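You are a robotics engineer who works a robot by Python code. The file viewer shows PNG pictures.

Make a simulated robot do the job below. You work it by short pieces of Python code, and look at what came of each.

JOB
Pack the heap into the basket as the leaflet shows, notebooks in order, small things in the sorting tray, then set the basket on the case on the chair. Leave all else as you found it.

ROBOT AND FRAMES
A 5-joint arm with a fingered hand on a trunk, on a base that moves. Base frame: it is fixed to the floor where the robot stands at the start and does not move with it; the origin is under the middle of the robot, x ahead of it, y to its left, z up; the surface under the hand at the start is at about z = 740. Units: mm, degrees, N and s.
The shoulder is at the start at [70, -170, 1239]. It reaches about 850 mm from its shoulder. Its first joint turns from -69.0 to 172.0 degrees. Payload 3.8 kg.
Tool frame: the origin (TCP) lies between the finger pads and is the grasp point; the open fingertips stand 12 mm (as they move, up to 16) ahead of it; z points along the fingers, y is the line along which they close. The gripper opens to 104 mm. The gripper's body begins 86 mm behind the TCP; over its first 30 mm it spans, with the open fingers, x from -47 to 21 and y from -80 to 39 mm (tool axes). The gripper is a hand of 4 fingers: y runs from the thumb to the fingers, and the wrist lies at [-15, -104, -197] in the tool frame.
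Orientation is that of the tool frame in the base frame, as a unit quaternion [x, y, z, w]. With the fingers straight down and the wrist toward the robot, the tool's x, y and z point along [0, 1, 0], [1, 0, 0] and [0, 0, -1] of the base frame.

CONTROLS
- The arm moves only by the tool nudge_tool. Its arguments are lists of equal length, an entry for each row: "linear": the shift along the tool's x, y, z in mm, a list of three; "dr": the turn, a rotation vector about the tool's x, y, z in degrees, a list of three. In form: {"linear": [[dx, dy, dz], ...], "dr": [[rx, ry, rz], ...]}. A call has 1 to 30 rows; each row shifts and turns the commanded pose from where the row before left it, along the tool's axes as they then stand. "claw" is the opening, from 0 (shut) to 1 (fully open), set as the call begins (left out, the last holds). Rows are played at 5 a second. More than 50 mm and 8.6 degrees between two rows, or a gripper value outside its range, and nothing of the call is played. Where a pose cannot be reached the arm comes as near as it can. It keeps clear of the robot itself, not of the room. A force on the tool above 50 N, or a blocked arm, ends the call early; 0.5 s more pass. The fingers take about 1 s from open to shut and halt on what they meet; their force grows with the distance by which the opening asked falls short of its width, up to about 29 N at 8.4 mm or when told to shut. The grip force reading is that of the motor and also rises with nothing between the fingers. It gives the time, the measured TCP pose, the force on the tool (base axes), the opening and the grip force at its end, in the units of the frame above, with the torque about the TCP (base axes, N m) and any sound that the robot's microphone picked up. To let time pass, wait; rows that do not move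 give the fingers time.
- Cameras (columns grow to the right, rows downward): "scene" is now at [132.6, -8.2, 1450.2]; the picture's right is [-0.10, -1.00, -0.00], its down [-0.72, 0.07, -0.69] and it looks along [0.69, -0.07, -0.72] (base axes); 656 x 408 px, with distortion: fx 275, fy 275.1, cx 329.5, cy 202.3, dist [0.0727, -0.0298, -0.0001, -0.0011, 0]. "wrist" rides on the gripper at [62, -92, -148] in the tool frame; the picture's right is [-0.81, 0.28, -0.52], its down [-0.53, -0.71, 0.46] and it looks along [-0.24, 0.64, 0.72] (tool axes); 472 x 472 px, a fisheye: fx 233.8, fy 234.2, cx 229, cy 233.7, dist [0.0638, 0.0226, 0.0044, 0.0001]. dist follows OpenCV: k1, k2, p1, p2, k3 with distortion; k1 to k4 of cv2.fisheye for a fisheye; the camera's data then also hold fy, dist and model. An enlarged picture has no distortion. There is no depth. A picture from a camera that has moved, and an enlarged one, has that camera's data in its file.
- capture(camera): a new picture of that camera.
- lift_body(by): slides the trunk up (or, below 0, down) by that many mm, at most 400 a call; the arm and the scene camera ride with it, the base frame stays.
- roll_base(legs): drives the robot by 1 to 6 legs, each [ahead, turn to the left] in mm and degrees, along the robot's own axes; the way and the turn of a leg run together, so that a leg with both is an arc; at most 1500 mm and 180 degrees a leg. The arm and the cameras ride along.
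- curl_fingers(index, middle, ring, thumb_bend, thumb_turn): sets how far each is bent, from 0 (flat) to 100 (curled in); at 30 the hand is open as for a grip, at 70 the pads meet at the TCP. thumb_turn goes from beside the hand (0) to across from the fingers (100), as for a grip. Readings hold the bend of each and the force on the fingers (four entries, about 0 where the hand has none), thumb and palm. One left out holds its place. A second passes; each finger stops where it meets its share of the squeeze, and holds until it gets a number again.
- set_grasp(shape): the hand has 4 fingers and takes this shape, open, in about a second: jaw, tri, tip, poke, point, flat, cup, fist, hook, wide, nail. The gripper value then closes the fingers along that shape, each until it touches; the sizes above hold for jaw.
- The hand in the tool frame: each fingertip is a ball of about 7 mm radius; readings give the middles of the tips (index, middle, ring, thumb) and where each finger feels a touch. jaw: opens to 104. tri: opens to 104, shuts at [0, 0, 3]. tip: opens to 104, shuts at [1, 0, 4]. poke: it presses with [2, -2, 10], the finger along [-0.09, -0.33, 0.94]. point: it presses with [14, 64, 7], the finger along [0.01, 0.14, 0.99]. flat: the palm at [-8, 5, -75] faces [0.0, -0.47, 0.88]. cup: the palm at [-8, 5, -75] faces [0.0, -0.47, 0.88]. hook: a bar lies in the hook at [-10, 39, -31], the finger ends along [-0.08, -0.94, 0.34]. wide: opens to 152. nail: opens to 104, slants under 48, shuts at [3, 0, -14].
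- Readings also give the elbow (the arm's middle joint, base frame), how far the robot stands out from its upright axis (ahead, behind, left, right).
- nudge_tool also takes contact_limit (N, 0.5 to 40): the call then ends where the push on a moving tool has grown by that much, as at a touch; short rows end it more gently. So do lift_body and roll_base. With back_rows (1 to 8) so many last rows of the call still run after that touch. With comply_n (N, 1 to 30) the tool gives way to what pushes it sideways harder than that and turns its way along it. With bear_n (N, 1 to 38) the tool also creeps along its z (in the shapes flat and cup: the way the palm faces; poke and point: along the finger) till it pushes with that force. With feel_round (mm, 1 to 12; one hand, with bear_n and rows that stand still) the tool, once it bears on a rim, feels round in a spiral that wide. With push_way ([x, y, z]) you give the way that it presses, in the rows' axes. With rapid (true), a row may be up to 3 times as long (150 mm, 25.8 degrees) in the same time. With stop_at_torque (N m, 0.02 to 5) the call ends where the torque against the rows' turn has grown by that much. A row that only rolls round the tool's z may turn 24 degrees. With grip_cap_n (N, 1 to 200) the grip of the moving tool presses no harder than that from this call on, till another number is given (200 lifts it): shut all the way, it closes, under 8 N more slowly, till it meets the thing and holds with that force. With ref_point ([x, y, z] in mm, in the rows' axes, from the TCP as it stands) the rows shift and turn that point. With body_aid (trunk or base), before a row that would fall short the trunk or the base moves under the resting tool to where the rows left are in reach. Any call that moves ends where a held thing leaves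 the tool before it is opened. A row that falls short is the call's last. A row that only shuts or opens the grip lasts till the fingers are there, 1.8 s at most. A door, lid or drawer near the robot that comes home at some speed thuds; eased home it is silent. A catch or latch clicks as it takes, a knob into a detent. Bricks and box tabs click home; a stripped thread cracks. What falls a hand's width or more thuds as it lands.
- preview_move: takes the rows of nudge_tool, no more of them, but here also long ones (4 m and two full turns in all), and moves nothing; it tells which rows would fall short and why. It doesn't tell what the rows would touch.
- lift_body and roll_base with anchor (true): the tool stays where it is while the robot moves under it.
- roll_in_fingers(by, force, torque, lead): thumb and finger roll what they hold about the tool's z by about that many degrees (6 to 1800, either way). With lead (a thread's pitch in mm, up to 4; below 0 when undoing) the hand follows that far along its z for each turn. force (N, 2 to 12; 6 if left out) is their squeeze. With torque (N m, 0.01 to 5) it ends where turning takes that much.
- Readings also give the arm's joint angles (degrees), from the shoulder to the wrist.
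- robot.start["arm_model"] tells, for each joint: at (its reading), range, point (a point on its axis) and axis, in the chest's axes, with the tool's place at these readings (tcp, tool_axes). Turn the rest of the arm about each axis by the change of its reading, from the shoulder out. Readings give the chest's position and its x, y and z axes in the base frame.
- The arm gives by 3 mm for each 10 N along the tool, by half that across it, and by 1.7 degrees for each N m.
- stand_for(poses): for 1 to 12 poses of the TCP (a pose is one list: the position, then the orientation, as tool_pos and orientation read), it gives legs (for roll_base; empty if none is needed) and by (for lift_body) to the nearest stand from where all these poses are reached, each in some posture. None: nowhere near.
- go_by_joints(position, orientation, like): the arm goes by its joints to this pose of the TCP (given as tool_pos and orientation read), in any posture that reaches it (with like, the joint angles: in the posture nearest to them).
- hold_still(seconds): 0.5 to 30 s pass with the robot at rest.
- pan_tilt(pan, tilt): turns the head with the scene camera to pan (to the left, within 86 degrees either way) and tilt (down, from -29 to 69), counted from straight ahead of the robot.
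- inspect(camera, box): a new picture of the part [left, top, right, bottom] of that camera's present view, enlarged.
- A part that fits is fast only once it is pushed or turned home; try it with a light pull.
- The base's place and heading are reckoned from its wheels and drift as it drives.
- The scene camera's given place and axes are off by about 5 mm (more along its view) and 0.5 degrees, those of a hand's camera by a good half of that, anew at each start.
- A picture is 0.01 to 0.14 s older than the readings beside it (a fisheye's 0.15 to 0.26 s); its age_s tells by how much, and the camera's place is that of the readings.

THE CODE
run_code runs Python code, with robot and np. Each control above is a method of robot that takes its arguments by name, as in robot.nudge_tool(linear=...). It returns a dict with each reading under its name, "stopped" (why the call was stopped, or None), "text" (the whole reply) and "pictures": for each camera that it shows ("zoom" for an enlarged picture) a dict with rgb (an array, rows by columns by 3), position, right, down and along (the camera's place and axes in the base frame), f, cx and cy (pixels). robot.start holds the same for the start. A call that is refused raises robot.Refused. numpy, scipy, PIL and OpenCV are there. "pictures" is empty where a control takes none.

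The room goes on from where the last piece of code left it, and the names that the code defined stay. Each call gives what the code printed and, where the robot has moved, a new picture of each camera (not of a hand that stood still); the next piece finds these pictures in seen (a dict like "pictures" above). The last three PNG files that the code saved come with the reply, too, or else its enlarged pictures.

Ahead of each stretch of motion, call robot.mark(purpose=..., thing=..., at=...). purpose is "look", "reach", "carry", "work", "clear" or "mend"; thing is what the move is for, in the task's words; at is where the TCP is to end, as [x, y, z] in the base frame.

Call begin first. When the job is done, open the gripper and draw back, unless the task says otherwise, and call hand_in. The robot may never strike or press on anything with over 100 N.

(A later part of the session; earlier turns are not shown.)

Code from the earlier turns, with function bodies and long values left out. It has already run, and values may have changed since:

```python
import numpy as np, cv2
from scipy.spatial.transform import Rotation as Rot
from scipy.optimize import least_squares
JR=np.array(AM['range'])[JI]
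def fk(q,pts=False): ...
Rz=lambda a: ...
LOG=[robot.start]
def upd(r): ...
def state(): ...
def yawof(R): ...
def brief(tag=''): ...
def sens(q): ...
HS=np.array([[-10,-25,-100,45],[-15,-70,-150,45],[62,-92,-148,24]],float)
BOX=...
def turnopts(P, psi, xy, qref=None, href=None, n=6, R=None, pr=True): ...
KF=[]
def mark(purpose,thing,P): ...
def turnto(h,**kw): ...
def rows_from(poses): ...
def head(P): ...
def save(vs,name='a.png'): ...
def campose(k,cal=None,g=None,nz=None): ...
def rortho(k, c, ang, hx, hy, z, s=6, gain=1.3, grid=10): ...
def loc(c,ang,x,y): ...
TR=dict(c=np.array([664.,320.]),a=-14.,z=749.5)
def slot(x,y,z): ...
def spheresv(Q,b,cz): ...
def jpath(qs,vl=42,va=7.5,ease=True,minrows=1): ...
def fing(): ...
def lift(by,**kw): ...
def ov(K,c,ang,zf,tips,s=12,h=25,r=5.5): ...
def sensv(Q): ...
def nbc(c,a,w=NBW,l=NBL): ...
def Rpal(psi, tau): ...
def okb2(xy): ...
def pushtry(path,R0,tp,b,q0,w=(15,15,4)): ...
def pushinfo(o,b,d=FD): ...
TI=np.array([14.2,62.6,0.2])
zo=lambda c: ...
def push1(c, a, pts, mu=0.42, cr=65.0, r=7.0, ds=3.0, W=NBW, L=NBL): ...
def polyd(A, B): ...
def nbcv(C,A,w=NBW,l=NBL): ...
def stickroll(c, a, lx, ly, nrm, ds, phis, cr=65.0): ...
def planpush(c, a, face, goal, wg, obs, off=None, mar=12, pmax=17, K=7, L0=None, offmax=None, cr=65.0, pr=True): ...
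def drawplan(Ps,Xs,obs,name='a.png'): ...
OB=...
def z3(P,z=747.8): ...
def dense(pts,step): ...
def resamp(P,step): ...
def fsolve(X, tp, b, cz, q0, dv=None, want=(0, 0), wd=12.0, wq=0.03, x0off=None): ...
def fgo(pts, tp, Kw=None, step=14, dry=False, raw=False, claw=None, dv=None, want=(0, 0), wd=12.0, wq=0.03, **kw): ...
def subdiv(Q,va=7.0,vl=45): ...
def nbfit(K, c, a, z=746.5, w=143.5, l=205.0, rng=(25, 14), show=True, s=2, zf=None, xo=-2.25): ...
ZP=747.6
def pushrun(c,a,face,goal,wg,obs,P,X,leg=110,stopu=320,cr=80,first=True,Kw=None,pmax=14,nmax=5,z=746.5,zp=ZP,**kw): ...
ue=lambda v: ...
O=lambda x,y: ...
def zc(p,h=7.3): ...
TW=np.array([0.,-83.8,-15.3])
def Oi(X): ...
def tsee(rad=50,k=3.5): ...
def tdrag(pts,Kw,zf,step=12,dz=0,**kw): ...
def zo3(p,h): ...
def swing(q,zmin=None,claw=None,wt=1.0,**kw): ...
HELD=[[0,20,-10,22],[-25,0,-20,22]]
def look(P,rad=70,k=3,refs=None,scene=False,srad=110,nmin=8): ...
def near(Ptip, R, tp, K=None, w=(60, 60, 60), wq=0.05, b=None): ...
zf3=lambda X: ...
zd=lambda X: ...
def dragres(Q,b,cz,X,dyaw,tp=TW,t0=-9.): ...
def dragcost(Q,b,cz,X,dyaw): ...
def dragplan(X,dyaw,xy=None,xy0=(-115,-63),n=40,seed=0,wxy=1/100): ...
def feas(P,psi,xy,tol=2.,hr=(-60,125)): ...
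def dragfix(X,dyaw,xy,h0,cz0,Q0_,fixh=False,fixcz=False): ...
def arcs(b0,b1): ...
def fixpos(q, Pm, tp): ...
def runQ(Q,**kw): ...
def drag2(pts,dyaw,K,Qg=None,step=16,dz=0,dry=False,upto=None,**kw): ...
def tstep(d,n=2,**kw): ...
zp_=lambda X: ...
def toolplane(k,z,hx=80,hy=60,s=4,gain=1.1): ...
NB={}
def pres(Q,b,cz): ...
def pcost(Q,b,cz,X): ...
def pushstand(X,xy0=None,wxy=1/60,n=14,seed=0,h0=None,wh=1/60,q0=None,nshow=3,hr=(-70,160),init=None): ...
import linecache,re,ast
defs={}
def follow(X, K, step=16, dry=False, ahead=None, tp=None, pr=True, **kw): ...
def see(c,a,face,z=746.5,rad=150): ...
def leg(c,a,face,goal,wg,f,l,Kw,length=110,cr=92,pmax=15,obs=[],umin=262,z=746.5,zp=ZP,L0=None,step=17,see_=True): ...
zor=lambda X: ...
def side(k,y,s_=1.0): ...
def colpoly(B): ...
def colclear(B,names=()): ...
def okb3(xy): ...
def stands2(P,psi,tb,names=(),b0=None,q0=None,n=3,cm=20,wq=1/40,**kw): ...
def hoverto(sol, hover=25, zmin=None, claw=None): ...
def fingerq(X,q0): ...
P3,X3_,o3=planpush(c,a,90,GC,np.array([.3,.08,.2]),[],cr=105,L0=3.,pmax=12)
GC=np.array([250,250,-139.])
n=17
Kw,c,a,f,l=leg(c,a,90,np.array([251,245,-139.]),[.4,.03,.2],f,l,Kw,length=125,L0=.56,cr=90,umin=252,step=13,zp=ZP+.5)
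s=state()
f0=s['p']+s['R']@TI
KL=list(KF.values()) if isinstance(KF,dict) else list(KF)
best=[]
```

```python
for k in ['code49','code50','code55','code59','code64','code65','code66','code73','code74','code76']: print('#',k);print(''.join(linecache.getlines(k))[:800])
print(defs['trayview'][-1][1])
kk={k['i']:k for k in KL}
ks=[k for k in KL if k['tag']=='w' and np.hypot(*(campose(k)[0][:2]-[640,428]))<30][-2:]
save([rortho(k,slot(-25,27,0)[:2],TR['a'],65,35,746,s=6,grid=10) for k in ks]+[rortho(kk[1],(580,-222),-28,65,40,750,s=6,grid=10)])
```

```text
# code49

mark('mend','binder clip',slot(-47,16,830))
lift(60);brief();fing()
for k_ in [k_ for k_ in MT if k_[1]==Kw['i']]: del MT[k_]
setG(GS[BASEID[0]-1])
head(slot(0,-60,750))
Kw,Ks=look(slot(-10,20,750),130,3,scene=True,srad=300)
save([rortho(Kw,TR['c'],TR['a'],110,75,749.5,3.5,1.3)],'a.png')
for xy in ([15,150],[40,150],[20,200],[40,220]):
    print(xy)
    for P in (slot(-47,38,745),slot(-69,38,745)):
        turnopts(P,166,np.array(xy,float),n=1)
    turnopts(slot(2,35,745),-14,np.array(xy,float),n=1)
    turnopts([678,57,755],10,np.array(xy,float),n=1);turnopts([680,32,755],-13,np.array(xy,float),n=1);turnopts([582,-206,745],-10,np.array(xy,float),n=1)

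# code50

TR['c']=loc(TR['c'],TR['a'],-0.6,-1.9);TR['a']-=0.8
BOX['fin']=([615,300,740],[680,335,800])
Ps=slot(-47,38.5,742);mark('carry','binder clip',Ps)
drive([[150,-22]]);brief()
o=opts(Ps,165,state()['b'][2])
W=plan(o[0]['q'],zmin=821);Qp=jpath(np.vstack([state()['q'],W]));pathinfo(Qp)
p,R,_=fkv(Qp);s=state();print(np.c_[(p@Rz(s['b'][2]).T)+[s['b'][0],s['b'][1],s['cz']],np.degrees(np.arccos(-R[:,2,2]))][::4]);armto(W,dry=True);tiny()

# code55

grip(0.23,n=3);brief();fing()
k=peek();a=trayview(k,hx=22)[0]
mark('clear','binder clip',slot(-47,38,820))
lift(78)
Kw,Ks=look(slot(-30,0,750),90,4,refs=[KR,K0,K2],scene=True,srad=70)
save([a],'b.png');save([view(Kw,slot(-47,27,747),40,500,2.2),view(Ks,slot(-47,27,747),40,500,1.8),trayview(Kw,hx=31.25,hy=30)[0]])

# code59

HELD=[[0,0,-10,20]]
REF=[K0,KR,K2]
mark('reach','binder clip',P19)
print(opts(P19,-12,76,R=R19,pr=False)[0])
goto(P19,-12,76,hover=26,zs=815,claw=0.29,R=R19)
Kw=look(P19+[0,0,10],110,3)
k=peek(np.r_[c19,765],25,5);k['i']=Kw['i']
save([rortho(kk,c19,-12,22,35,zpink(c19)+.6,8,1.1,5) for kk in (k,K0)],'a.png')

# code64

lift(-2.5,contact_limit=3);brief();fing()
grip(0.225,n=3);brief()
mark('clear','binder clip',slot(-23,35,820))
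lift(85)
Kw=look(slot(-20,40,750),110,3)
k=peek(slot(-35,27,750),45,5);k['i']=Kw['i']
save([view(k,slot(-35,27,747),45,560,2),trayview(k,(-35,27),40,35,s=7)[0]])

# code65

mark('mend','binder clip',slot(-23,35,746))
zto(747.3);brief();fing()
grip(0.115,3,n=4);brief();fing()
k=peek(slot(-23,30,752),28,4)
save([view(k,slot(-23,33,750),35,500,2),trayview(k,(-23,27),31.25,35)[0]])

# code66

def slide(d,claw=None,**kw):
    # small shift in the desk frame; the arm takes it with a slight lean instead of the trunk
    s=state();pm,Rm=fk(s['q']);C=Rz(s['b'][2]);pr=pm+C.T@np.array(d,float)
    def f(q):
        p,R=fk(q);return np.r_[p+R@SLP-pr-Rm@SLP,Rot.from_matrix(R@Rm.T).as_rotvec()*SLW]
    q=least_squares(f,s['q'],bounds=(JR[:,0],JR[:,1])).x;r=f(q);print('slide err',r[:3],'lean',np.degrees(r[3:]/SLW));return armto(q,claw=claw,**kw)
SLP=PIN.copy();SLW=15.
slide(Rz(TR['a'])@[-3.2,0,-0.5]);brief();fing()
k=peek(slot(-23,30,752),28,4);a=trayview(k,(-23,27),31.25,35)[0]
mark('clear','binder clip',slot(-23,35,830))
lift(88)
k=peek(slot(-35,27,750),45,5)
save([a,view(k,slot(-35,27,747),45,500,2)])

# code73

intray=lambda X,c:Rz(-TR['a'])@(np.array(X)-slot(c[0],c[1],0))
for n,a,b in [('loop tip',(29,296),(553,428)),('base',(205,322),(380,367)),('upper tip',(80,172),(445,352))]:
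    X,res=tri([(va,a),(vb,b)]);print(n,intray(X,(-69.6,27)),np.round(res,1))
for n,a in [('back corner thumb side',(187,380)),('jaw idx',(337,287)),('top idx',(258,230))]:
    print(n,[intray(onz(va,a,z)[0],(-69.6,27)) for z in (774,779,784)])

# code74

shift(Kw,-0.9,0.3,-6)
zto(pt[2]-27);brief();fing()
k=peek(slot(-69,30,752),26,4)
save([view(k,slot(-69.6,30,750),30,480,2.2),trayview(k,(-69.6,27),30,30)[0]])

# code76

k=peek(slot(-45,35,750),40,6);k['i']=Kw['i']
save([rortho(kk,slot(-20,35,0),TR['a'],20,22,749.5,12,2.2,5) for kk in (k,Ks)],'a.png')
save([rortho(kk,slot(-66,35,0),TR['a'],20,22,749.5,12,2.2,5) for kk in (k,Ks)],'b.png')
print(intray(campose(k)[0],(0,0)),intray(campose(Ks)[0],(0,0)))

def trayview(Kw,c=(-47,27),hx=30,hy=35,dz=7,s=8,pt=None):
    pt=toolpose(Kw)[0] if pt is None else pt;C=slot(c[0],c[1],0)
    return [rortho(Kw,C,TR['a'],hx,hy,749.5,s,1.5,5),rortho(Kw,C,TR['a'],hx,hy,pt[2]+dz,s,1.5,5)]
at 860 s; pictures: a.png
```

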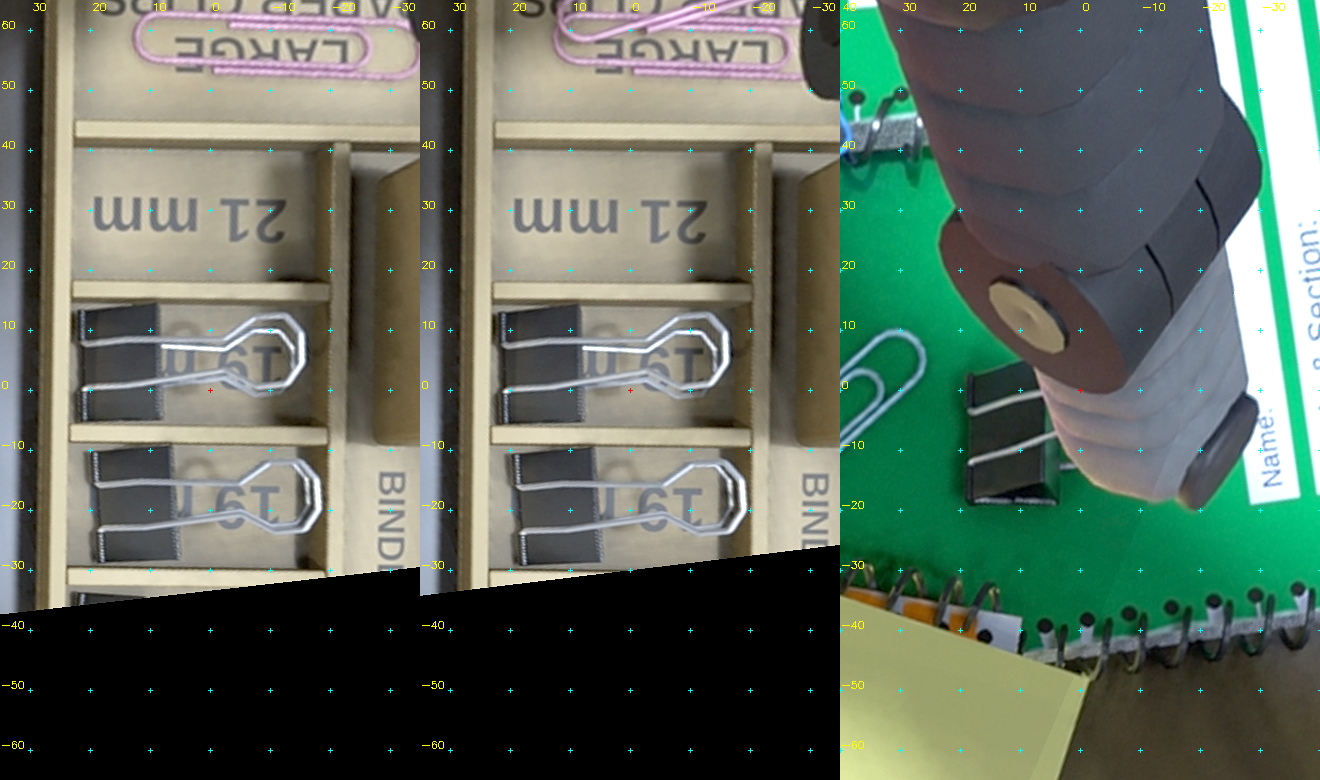

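```python
dragcost0=dragcost
def dragcost(Q,b,cz,X,dyaw):
    S,r,_,_=spheresv(Q,b,cz);lo,hi=BOX['basket'];d=np.linalg.norm(np.maximum(np.maximum(np.array(lo)-S,S-np.array(hi)),0),axis=2)-r
    return np.r_[dragcost0(Q,b,cz,X,dyaw),np.maximum(0,25-d).ravel()/4]
print(HS,HELD)
X6=np.array([[590,-187,754.3],[594,-155,754.3],[598.5,-123.6,754.3]]);X2_=np.array([[657,-203,764],[662,-220,764],[653,-241,764]])
xy=state()['b'][:2]
r6=dragplan(X6,-33,xy=xy,n=16);r2=dragplan(X2_,65,xy=xy,n=16)
for nm,P_,psi in [('21',[578,-211,742],-28),('6',[607,-101,738],-19),('2',[646,-258,748],-23),('slot21',slot(3,40,745),-14),('large',slot(34.8,14.9,748),-22),('small',slot(-72,-43,745),-14)]:
    print(nm);turnopts(P_,psi,xy,n=2,href=60)
```

```text
[[ -10.  -25. -100.   45.]
 [ -15.  -70. -150.   45.]
 [  62.  -92. -148.   24.]] [[0, 20, -10, 22], [-25, 0, -20, 22]]
c0.6 b [-28.  47.  49.] cz1323 q0 [-17.  50.  56. -36.  94.] q1 [ -5.  44.  57. -68. 108.] yaw [-29. -44. -62.] tx [-10. -10. -10.] ty [-1. -0.  0.]
c0.7 b [-28.  47.  50.] cz1321 q0 [-21.  52.  54. -18.  85.] q1 [-12.  47.  60. -52.  99.] yaw [ -8. -23. -41.] tx [-10. -10.  -9.] ty [-1. -0.  0.]
c0.8 b [-28.  47.  30.] cz712 q0 [-20. 130.  59.  99.  82.] q1 [-17. 133.  70.  67. 109.] yaw [109.  90.  76.] tx [ -9.  -9. -10.] ty [-0. -0.  1.]
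c9.8 b [-28.  47.  61.] cz1248 q0 [-47.  68.  52. -16. 126.] q1 [-39.  65.  37.  29.  65.] yaw [-17.   6.  47.] tx [-13. -10.  -5.] ty [  1.  -4. -15.]
c10.2 b [-28.  47.  54.] cz1211 q0 [-52.  78.  65. -23. 132.] q1 [-44.  74.  52.  21.  70.] yaw [-17.   5.  47.] tx [-15. -12.  -5.] ty [  2.  -4. -14.]
c13.6 b [-28.  47.  46.] cz1165 q0 [-56.  91.  69. -15. 137.] q1 [-46.  85.  63.  20.  70.] yaw [-10.  -2.  53.] tx [-11. -14.  -5.] ty [  4.  -3. -15.]
21
  c3.1 h22 [  4.  29.  70. -51.  54.] cz1322 mg52 [11. 41.] (98, 'basket', 7)
  c3.2 h26 [  2.  31.  64. -45.  59.] cz1349 mg54 [12. 39.] (98, 'basket', 7)
6
  c2.4 h32 [  2.  30.  74. -54.  56.] cz1309 mg53 [10. 39.] (138, 'desk', 7)
  c2.5 h37 [ -0.  32.  67. -47.  62.] cz1340 mg55 [11. 38.] (138, 'desk', 7)
2
  c6.6 h88 [-56.  42.  18.  14. 141.] cz1280 mg10 [18. 15.] (33, 'basket', 7)
  c6.6 h88 [-56.  42.  19.  14. 141.] cz1281 mg10 [18. 15.] (33, 'basket', 7)
slot21
  c1.4 h77 [ 22.  39.  52. -70.  77.] cz1237 mg45 [ 8. 25.] (101, 'fin', 7)
  c1.4 h78 [ 22.  39.  50. -69.  77.] cz1244 mg46 [ 8. 24.] (101, 'fin', 7)
large
  c1.3 h76 [ 25.  41.  47. -72.  80.] cz1231 mg43 [ 7. 22.] (95, 'fin', 7)
  c1.4 h78 [ 25.  41.  42. -67.  81.] cz1251 mg40 [ 8. 19.] (95, 'fin', 7)
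small
  c2.1 h86 [ -2.  36.  54. -58.  99.] cz1379 mg52 [ 9. 23.] (145, 'desk', 7)
  c2.4 h88 [ -2.  36.  48. -54. 101.] cz1393 mg46 [10. 22.] (145, 'desk', 7)
at 860 s; pictures: none, as the robot has not moved
```

```python
HELD=[[0,-84,-15,10],[0,80,-15,14],[-25,80,-15,14]]
x=r6[1];sol=dict(cz=x[3],Q=x[4:].reshape(-1,5))
mark('reach','large paper clip',X6[0]+[80,-10,0])
lift(25);upd(robot.set_grasp(shape='wide'));turnto(52);s=state()
h6,cz6,Q6=dragfix(X6,-33,s['b'][:2],s['b'][2],sol['cz'],[sol['Q'][0],sol['Q'][-1]],fixh=True)
swing(Q6[0],zmin=800);brief()
head([600,-150,745]);Kw,Ks=look([600,-150,748],rad=130,k=2,scene=True,srad=220)
lift(cz6+22-state()['cz']);K,th=tsee(rad=70,k=3.2);print(th);fing()
zb=lambda X:746.6+0*X[0]
save([ov(K,(592,-175),-19.3,zb,[TW],s=7,h=60,r=7),rortho(Kw,(630,-170),-19.3,60,80,752,s=7,grid=10)])
```

```text
c0.7 h51.6 cz1328 q0 [-21.  51.  52. -20.  89.] q1 [-12.  47.  58. -55. 104.] yaw [-13. -28. -45.] tx [-10. -10. -10.] ty [-1. -0.  0.] err 0.0
rows 11 z 800..848 tilt max 10 clear (55, 'basket', 12)
 stop: None p [ 673.2 -204.2  848.6] yaw -12.6 z [ 9.2 -3.1] b [-27.5  46.3  51.6] cz 1422.9 q [-21.   51.2  52.2 -20.2  88.2] F [-1.0, -0.1, 0.5] w 152.1 gf 0.1 
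look [6, 45, 14, 3, 0, 25] G [0.75, -1.85, 0.07] nz [-0.9  0.4 -0.2] tool [ 675.  -199.3  848.3] -12.1
look [0, 0, 0] G [0.75, -1.63, 0.08] nz [-0.   0.3 -0.1] tool [ 675.6 -199.8  776.8] -12.1
[ 592.3 -181.7  777.6]
  ff [0.0, 0.0, 0.0, 0.0, 0.0, 0.0] touch None tips [5.8, 82.3, -15.1] [-0.3, -84.0, -16.7]
tip local [ 2.5 -6.2] bottom rel 23.957679773283985
at 869 s; pictures: scene, wrist, a.png
```

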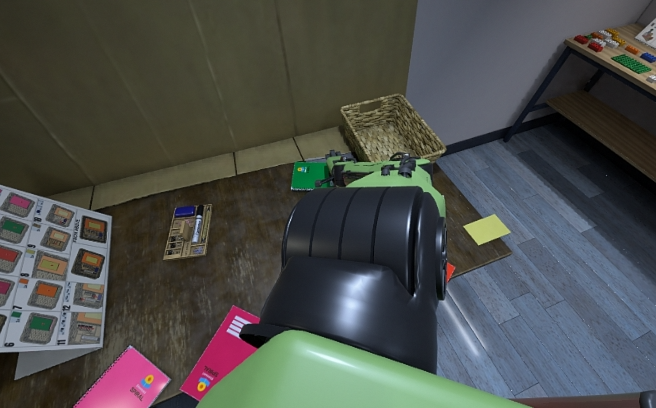

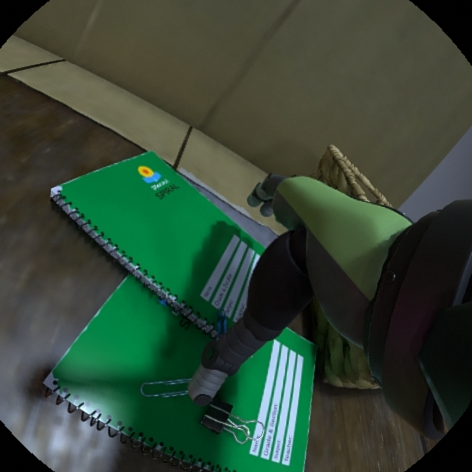

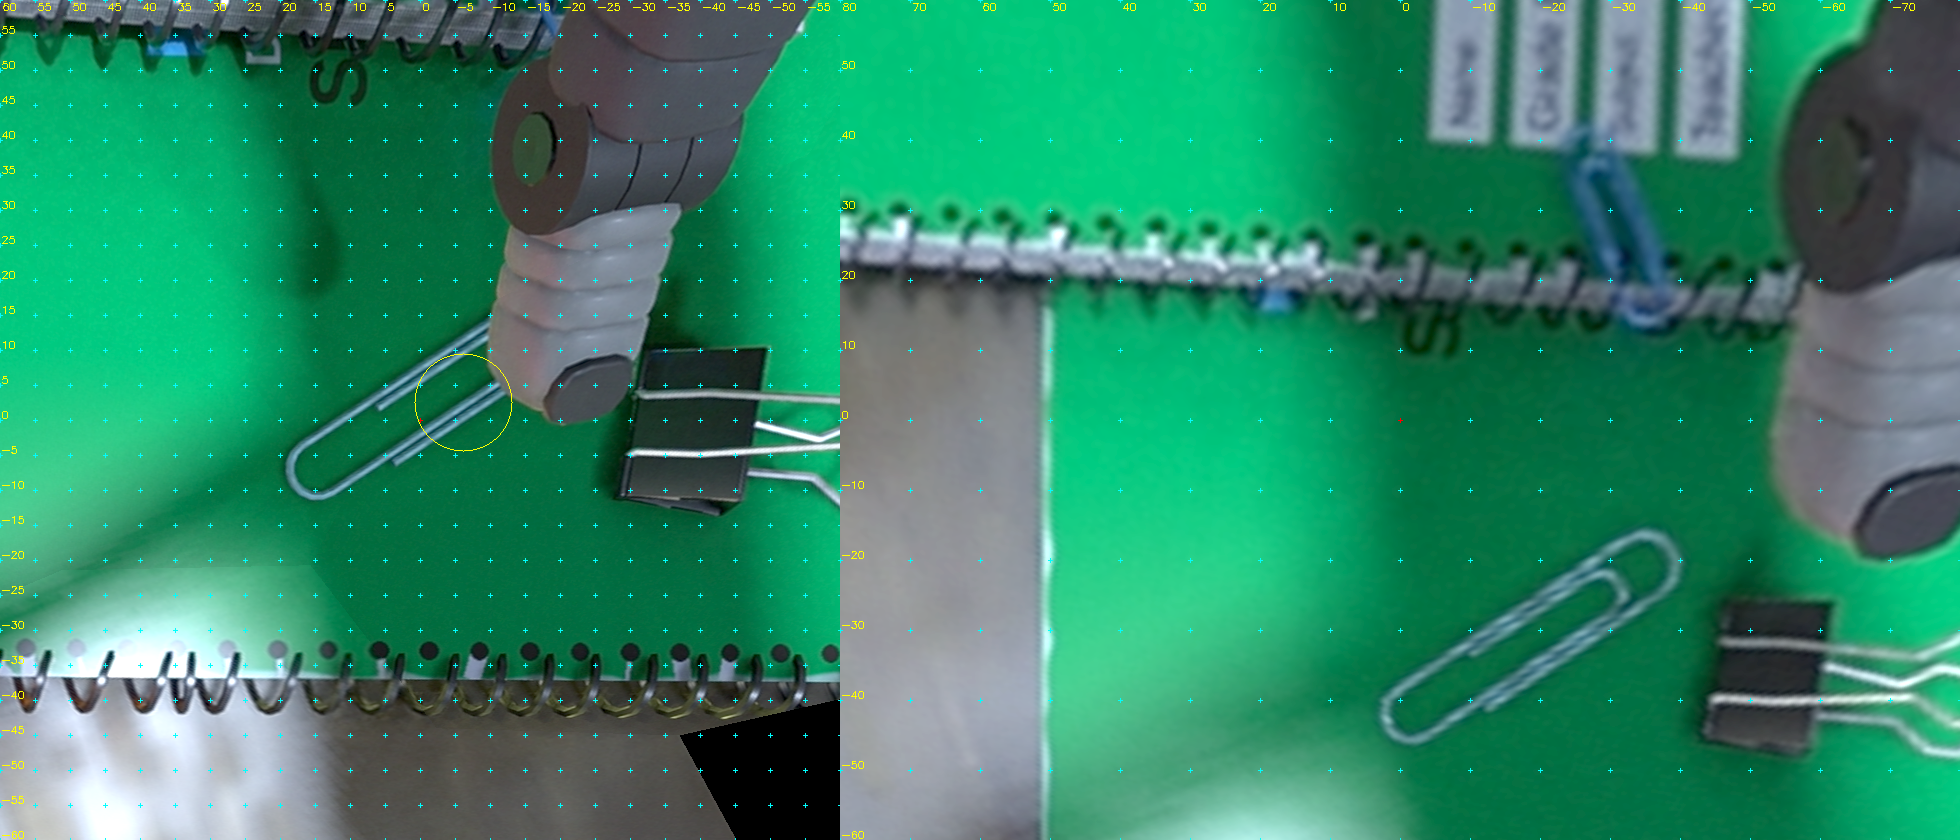

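```python
B0=(592,-175);tgt=loc(B0,-19.3,9.1,-9.6);tstep(np.r_[tgt-th[:2],-6],n=3)
K,th=tsee(rad=50,k=3.5);print(Rz(19.3)[:2,:2]@(th[:2]-B0),th[2])
s=state();lift(752.3-(s['p']+s['R']@[0,-84,-16.3])[2],contact_limit=3);brief();fing()
K,th=tsee(rad=50,k=3.5);print(th)
save([ov(K,loc(B0,-19.3,0,20),-19.3,zb,[TW],s=7,h=55,r=7)])
```

```text
look [0, 0, 0] G [0.75, -1.63, 0.08] nz [0. 0. 0.] tool [ 680.4 -205.   768.6] -12.2
[ 8.8 -9.4] 768.9251834235134
 stop: the force on the tool changed by as much as was asked; the commanded pose is now the measured one p [ 676.1 -204.9  753.2] yaw -12.3 z [ 9.2 -3. ] b [-29.2  47.1  52. ] cz 1332.7 q [-19.5  50.6  49.2 -18.2  86.8] F [-0.9, 0.7, 2.7] w 152.1 gf 0.0 
  ff [0.0, 0.0, 0.0, 0.0, 2.9, 0.0] touch [None, None, None, [-0.1, -84.7, -9.7]] tips [5.8, 82.3, -15.1] [-0.3, -84.0, -16.7]
look [0, 0, 0] G [0.75, -1.63, 0.08] nz [0. 0. 0.] tool [ 676.8 -205.2  754.1] -12.1
[ 593.6 -187.1  755. ]
tip local [  5.5 -30.9] bottom rel 1.3604253109776892
at 872 s; pictures: scene, wrist, a.png
```

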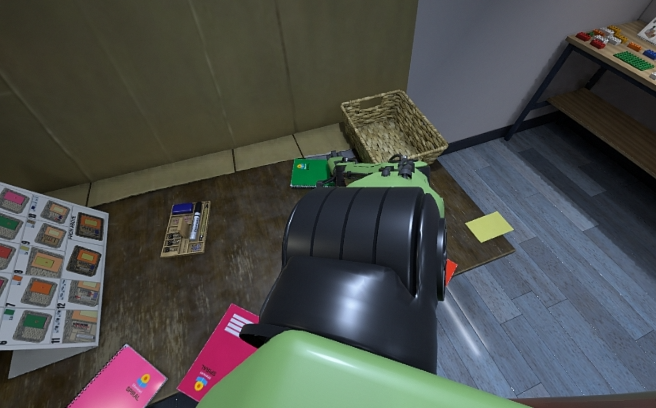

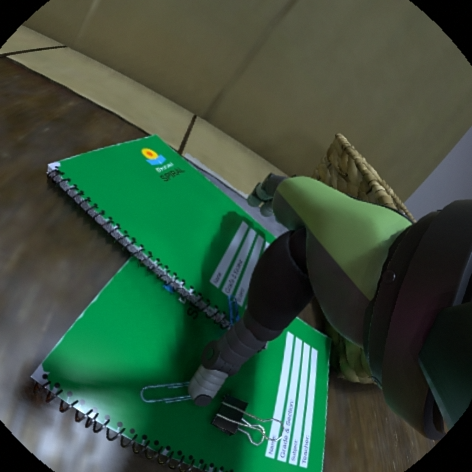

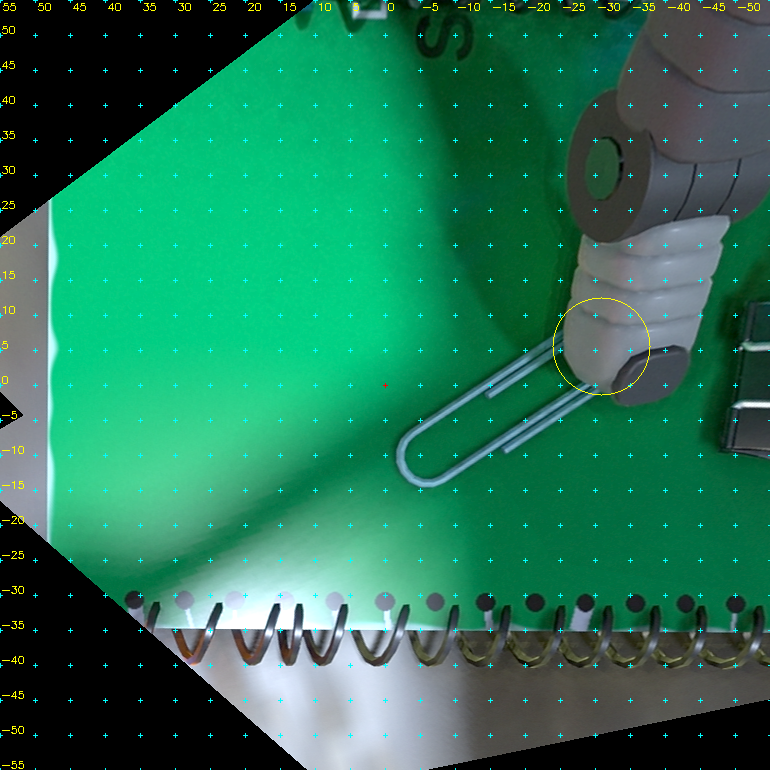

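```python
mark('work','large paper clip',[665,-190,754])
Qx=drag2([loc(B0,-19.3,5.5,16),loc(B0,-19.3,5,43)],-33,K,Qg=Q6[1:],step=11,dz=.4)
K,th=tsee(rad=50,k=3.5);print(th)
E6=loc(B0,-19.3,5,68)
save([ov(K,E6,-19.3,zb,[TW],s=10,h=35,r=7)])
```

```text
yaw [-12. -27. -42.] tx [-10. -10. -10.] ty [-1. -0. -0.] err 0.1 q1 [ -9.  47.  51. -48. 100.]
rows 9
 stop: stopped in row 7: the force on the tool passed its limit at 60 N (the readings are from after the stop); the commanded pose is now the measured one p [701.2 -72.  733.2] yaw -20.1 z [ 3.1 -2.3] b [-48.8  37.8  52. ] cz 1340.9 q [ 16.9  38.2  23.7 -26.9  64.5] F [-4.4, -7.1, 26.3] w 152.1 gf 0.1 
  ff [7.5, 12.9, 2.0, 0.0, 3.7, 0.1] touch [[5.5, 86.0, -12.2], [-9.6, 94.4, -10.6], [-26.8, 83.3, -12.0], [19.9, -86.4, -11.4]] tips [4.7, 84.9, -16.9] [19.2, -85.8, -18.7]
look [0, 0, 0] G [0.75, -1.63, 0.08] nz [0. 0. 0.] tool [721.  -71.5 738.8] -20.0
[641.9 -41.4 748.3]
tip local [-2.1 74.6] bottom rel -5.298136546349269
at 875 s; hardest force stop 60 N; pictures: scene, wrist, a.png
```

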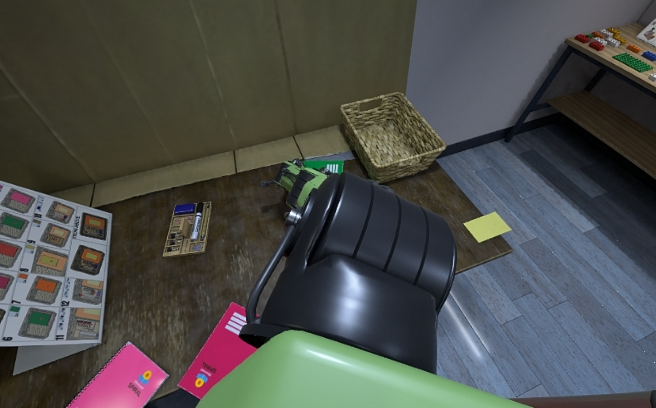

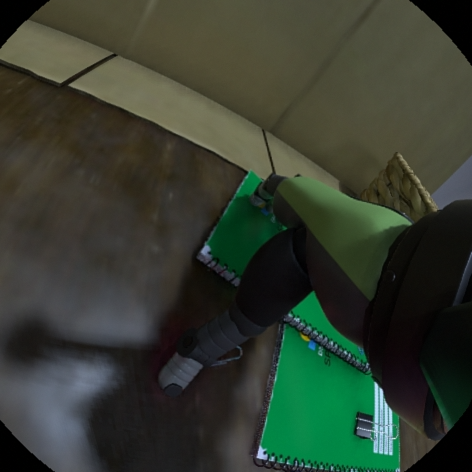

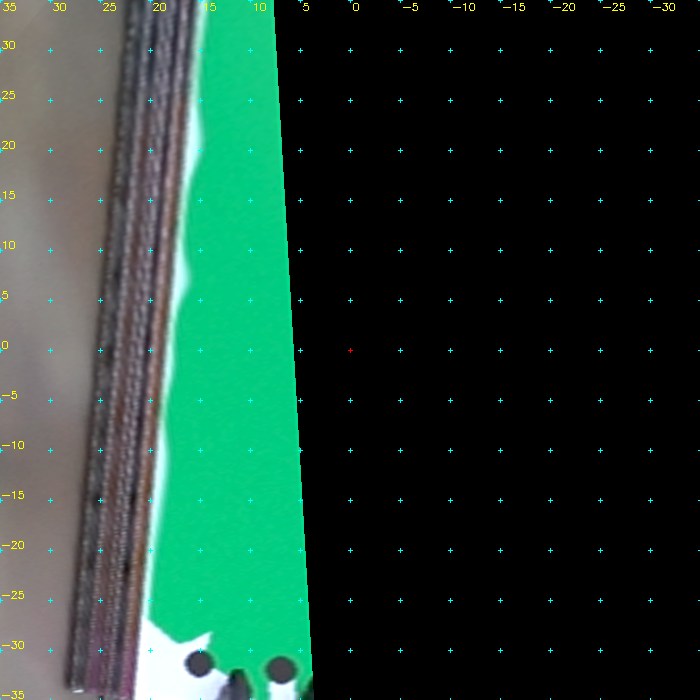

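```python
mark('mend','large paper clip',state()['p']+[0,0,60])
txt=LOG[-1]
lift(60);brief();fing()
Kw,Ks=look([650,-130,748],rad=190,k=1.8,scene=True,srad=240)
save([rortho(Kw,(660,-130),0,170,190,748,s=2.4,grid=50),rortho(Ks,(660,-130),0,170,190,748,s=2.4,grid=50)])
print(np.round(Qx,1))
for q in np.linspace(Qx[0],Qx[-1],6): print(np.round(q),np.round(sens(q),1))
```

```text
stop: None p [709.2 -87.8 788.9] yaw -20.4 z [ 0.4 -6.3] b [-28.9  46.2  52.2] cz 1400.3 q [ 15.5  39.4  25.8 -31.3  63.3] F [0.3, 0.2, -0.3] w 152.1 gf 0.1 
  ff [0.0, 0.1, 0.0, 0.0, 0.0, 0.1] touch None tips [6.0, 81.4, -13.6] [0.6, -82.6, -14.3]
look [47, 53, 15, 21, 0, 38] G [1.48, -0.42, 0.05] nz [0.7 0.9 1.4] tool [710.3 -87.3 789.2] -20.4
[[-19.5  50.6  49.2 -18.2  86.8]
 [-15.6  49.1  51.6 -32.8  93.9]
 [ -9.5  46.8  51.4 -48.1  99.8]]
[-20.  51.  49. -18.  87.] [33.1 84.1]
[-17.  50.  50. -24.  89.] [17.8 44.7]
[-15.  49.  50. -30.  92.] [12.8 32.1]
[-13.  48.  51. -36.  95.] [10.3 26. ]
[-11.  48.  51. -42.  97.] [ 8.8 22.4]
[ -9.  47.  51. -48. 100.] [ 7.8 20.1]
at 876 s; pictures: scene, wrist, a.png
```

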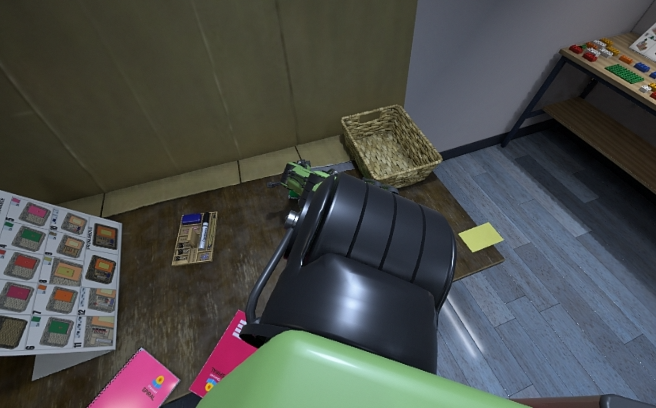

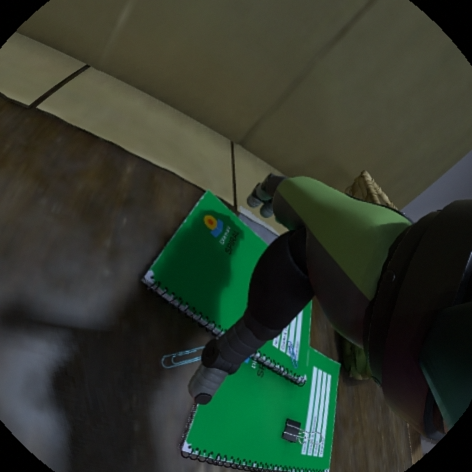

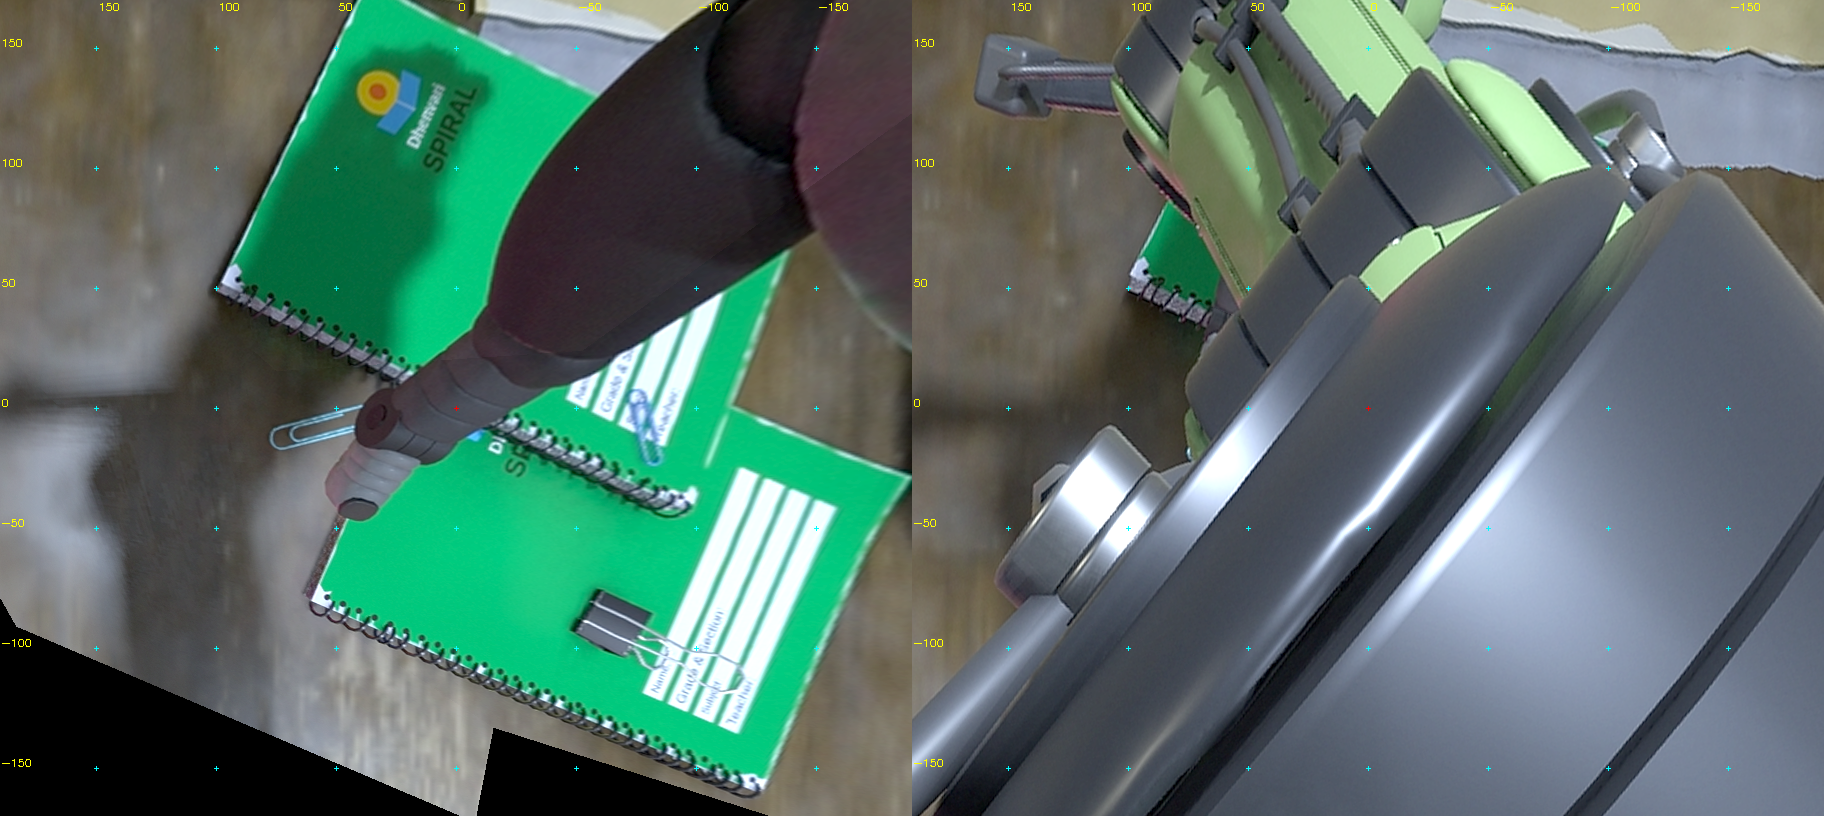

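```python
s=state();print(np.round(sens(s['q']),1))
Qa=jpath(np.vstack([s['q'],Qx[0]]),ease=False);Qb=np.linspace(Qx[0],Qx[-1],10)[1:]
lin,dr=rows_from([fk(q) for q in np.vstack([Qa,Qb])]);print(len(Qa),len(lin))
r=robot.preview_move(linear=lin,dr=dr);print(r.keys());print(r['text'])
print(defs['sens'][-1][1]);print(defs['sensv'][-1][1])
for q in [[-12.8,42.3,17.4,-9.5,99.6],[-37,45,47,0,88],[-25,43,30,-4,96],[6,39,22,-43,106],[-34,65,46,5.6,93],[-35,53,58,16,62]]: print(q,np.round(sens(np.array(q,float)),1))
```

```text
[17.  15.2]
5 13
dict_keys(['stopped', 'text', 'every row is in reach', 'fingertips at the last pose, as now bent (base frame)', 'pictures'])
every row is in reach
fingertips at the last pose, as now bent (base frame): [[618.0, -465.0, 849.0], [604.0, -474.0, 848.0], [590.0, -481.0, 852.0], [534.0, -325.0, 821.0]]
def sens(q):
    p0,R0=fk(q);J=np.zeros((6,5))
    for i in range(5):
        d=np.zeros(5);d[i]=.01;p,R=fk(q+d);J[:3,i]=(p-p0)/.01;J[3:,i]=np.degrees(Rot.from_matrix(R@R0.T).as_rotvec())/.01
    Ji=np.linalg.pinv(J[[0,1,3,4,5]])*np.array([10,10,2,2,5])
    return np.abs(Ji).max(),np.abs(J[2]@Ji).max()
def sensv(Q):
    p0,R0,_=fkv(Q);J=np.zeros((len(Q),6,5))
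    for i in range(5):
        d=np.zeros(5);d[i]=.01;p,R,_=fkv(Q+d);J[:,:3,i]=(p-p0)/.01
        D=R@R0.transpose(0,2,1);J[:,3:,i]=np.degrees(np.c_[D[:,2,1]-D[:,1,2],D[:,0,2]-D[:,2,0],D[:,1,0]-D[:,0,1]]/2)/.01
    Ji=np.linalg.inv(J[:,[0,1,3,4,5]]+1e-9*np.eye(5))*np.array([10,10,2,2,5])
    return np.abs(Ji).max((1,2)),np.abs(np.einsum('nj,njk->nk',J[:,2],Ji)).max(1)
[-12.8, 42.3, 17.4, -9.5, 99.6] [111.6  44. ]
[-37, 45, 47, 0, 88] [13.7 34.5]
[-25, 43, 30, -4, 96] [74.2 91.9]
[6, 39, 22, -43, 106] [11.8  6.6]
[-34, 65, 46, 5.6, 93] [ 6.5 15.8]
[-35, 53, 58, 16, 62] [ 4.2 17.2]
at 876 s; pictures: scene, wrist
```

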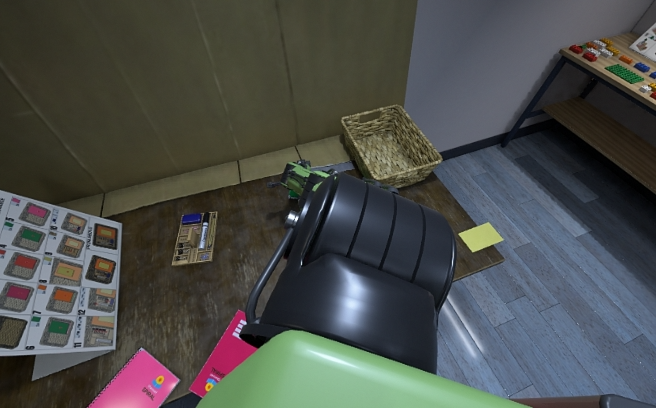

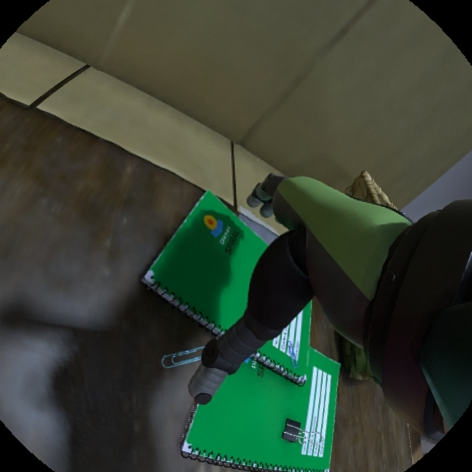

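```python
def alts(q,n=40,wr=3.,seed=0,pr=True,lim=12):
    p0,R0=fk(q);rng=np.random.default_rng(seed);out=[]
    def f(x):
        p,R=fk(x);return np.r_[p-p0,np.degrees(Rot.from_matrix(R@R0.T).as_rotvec())*wr]
    for i in range(n):
        x=np.clip(q+rng.normal(0,45,5),JR[:,0]+2,JR[:,1]-2);r=least_squares(f,x,bounds=(JR[:,0],JR[:,1]),max_nfev=40)
        if abs(r.x-q).max()>5 and np.linalg.norm(r.fun)<lim*3 and not any(abs(r.x-o[0]).max()<4 for o in out): out.append((r.x,np.linalg.norm(r.fun[:3]),np.linalg.norm(r.fun[3:])/wr))
    if pr: print(np.round(q),[(np.round(x).astype(int).tolist(),round(a,1),round(b,1)) for x,a,b in out])
    return out
def smin6(q):
    p0,R0=fk(q);J=np.zeros((6,5))
    for i in range(5):
        d=np.zeros(5);d[i]=.01;p,R=fk(q+d);J[:3,i]=(p-p0)/.01;J[3:,i]=np.degrees(Rot.from_matrix(R@R0.T).as_rotvec())/.01*3
    return np.linalg.svd(J)[1][-1]
for q in np.linspace(Qx[0],Qx[-1],5): alts(q);print('   smin %.2f'%smin6(q))
for l in LOG[-7:]: print(np.round(l['joint angles'],1),l['stopped'],np.round(l['tool_pos']),l['clock'])
```

```text
[-20.  51.  49. -18.  87.] [([10, 45, 2, 11, 65], np.float64(32.1), np.float64(3.9))]
   smin 1.14
[-17.  50.  50. -26.  90.] [([14, 44, 2, 1, 67], np.float64(33.5), np.float64(0.7))]
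   smin 1.19
[-14.  49.  50. -33.  93.] [([18, 44, 2, -9, 69], np.float64(32.6), np.float64(2.5))]
   smin 1.20
[-12.  48.  51. -41.  97.] []
   smin 1.20
[ -9.  47.  51. -48. 100.] [([23, 44, 2, -25, 76], np.float64(28.7), np.float64(7.1))]
   smin 1.19
[-21.   51.2   0.   52.2   0.  -20.2  88.2] None [ 572. -408.  849.] 866.5
[-20.9  51.2   0.   52.2   0.  -20.2  88.1] None [ 573. -407.  848.] 867.5
[-20.8  51.2   0.   52.    0.  -20.1  88. ] None [ 573. -408.  776.] 869.0
[-17.7  50.1   0.   47.    0.  -17.   85.4] None [ 576. -415.  769.] 870.0
[-19.5  50.6   0.   49.2   0.  -18.2  86.8] the force on the tool changed by as much as was asked; the commanded pose is now the measured one [ 572. -413.  753.] 871.8
[ 16.9  38.2   0.   23.7   0.  -26.9  64.5] stopped in row 7: the force on the tool passed its limit at 60 N (the readings are from after the stop); the commanded pose is now the measured one [ 639. -296.  733.] 874.5
[ 15.5  39.4   0.   25.8   0.  -31.3  63.3] None [ 641. -313.  789.] 876.0
at 876 s; pictures: none, as the robot has not moved
```

```python
b_=np.array([-29.2,47.1,52.]);cz_=1332.7;C=Rz(b_[2]);o=np.array([b_[0],b_[1],cz_]);Q=Qx
W,yaw,tx,ty,F,_=dragres(Q,b_,cz_,None,0);X=W;step=11
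L=np.r_[0,np.cumsum(np.maximum(np.maximum(np.linalg.norm(np.diff(X,axis=0),axis=1)/step,np.abs(np.diff(yaw))/4),np.abs(np.diff(Q,axis=0)).max(1)/5))];n=max(2,int(np.ceil(L[-1]+1.4)));w=np.ones(n);w[[0,-1]]=.45;w[[1,-2]]=.8
t=np.cumsum(w)/w.sum()*L[-1];I=lambda A:np.array([np.interp(t,L,A[:,j]) for j in range(A.shape[1])]).T
Qd=np.array([fixpos(q,C.T@(x-o),TW) for q,x in zip(I(Q),I(X))]);print(np.round(Qd,1));print(np.round(W,1))
lin,dr=rows_from([fk(q) for q in np.vstack([Q[0],Qd])]);print(np.round(lin,1).tolist(),np.round(dr,1).tolist())
print(np.round(sensv(Qd)[0],1))
p,R=fk(np.array([15.5,39.4,25.8,-31.3,63.3]));print(C@p+o,yawof(C@R))
```

```text
[[-19.1  50.5  49.6 -20.   87.7]
 [-18.3  50.2  50.2 -23.3  89.3]
 [-17.2  49.8  50.9 -27.4  91.2]
 [-16.   49.3  51.4 -31.5  93.2]
 [-14.7  48.8  51.8 -35.4  94.9]
 [-13.2  48.2  51.9 -39.4  96.3]
 [-11.6  47.6  51.8 -43.3  97.8]
 [-10.2  47.1  51.6 -46.4  99. ]
 [ -9.5  46.8  51.4 -48.1  99.8]]
[[ 592.3 -186.2  754.3]
 [ 601.2 -160.8  754.7]
 [ 609.7 -135.   754.8]]
[[0.8, 0.4, -0.0], [1.4, 0.5, -0.1], [1.6, 0.1, -0.2], [1.5, -0.4, -0.3], [1.3, -1.0, -0.3], [1.0, -1.5, -0.3], [0.6, -1.9, -0.3], [0.3, -1.9, -0.3], [0.0, -1.2, -0.2]] [[0.0, -0.2, 1.7], [0.0, -0.3, 3.1], [0.0, -0.4, 4.0], [-0.0, -0.4, 4.1], [-0.0, -0.6, 3.9], [-0.0, -0.7, 3.8], [0.0, -0.7, 4.0], [0.0, -0.5, 3.3], [0.0, -0.3, 1.9]]
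[26.1 19.1 14.6 12.  10.4  9.3  8.5  8.   7.8]
[707.8 -89.2 721.3] -20.615187875978222
at 876 s; pictures: none, as the robot has not moved
```

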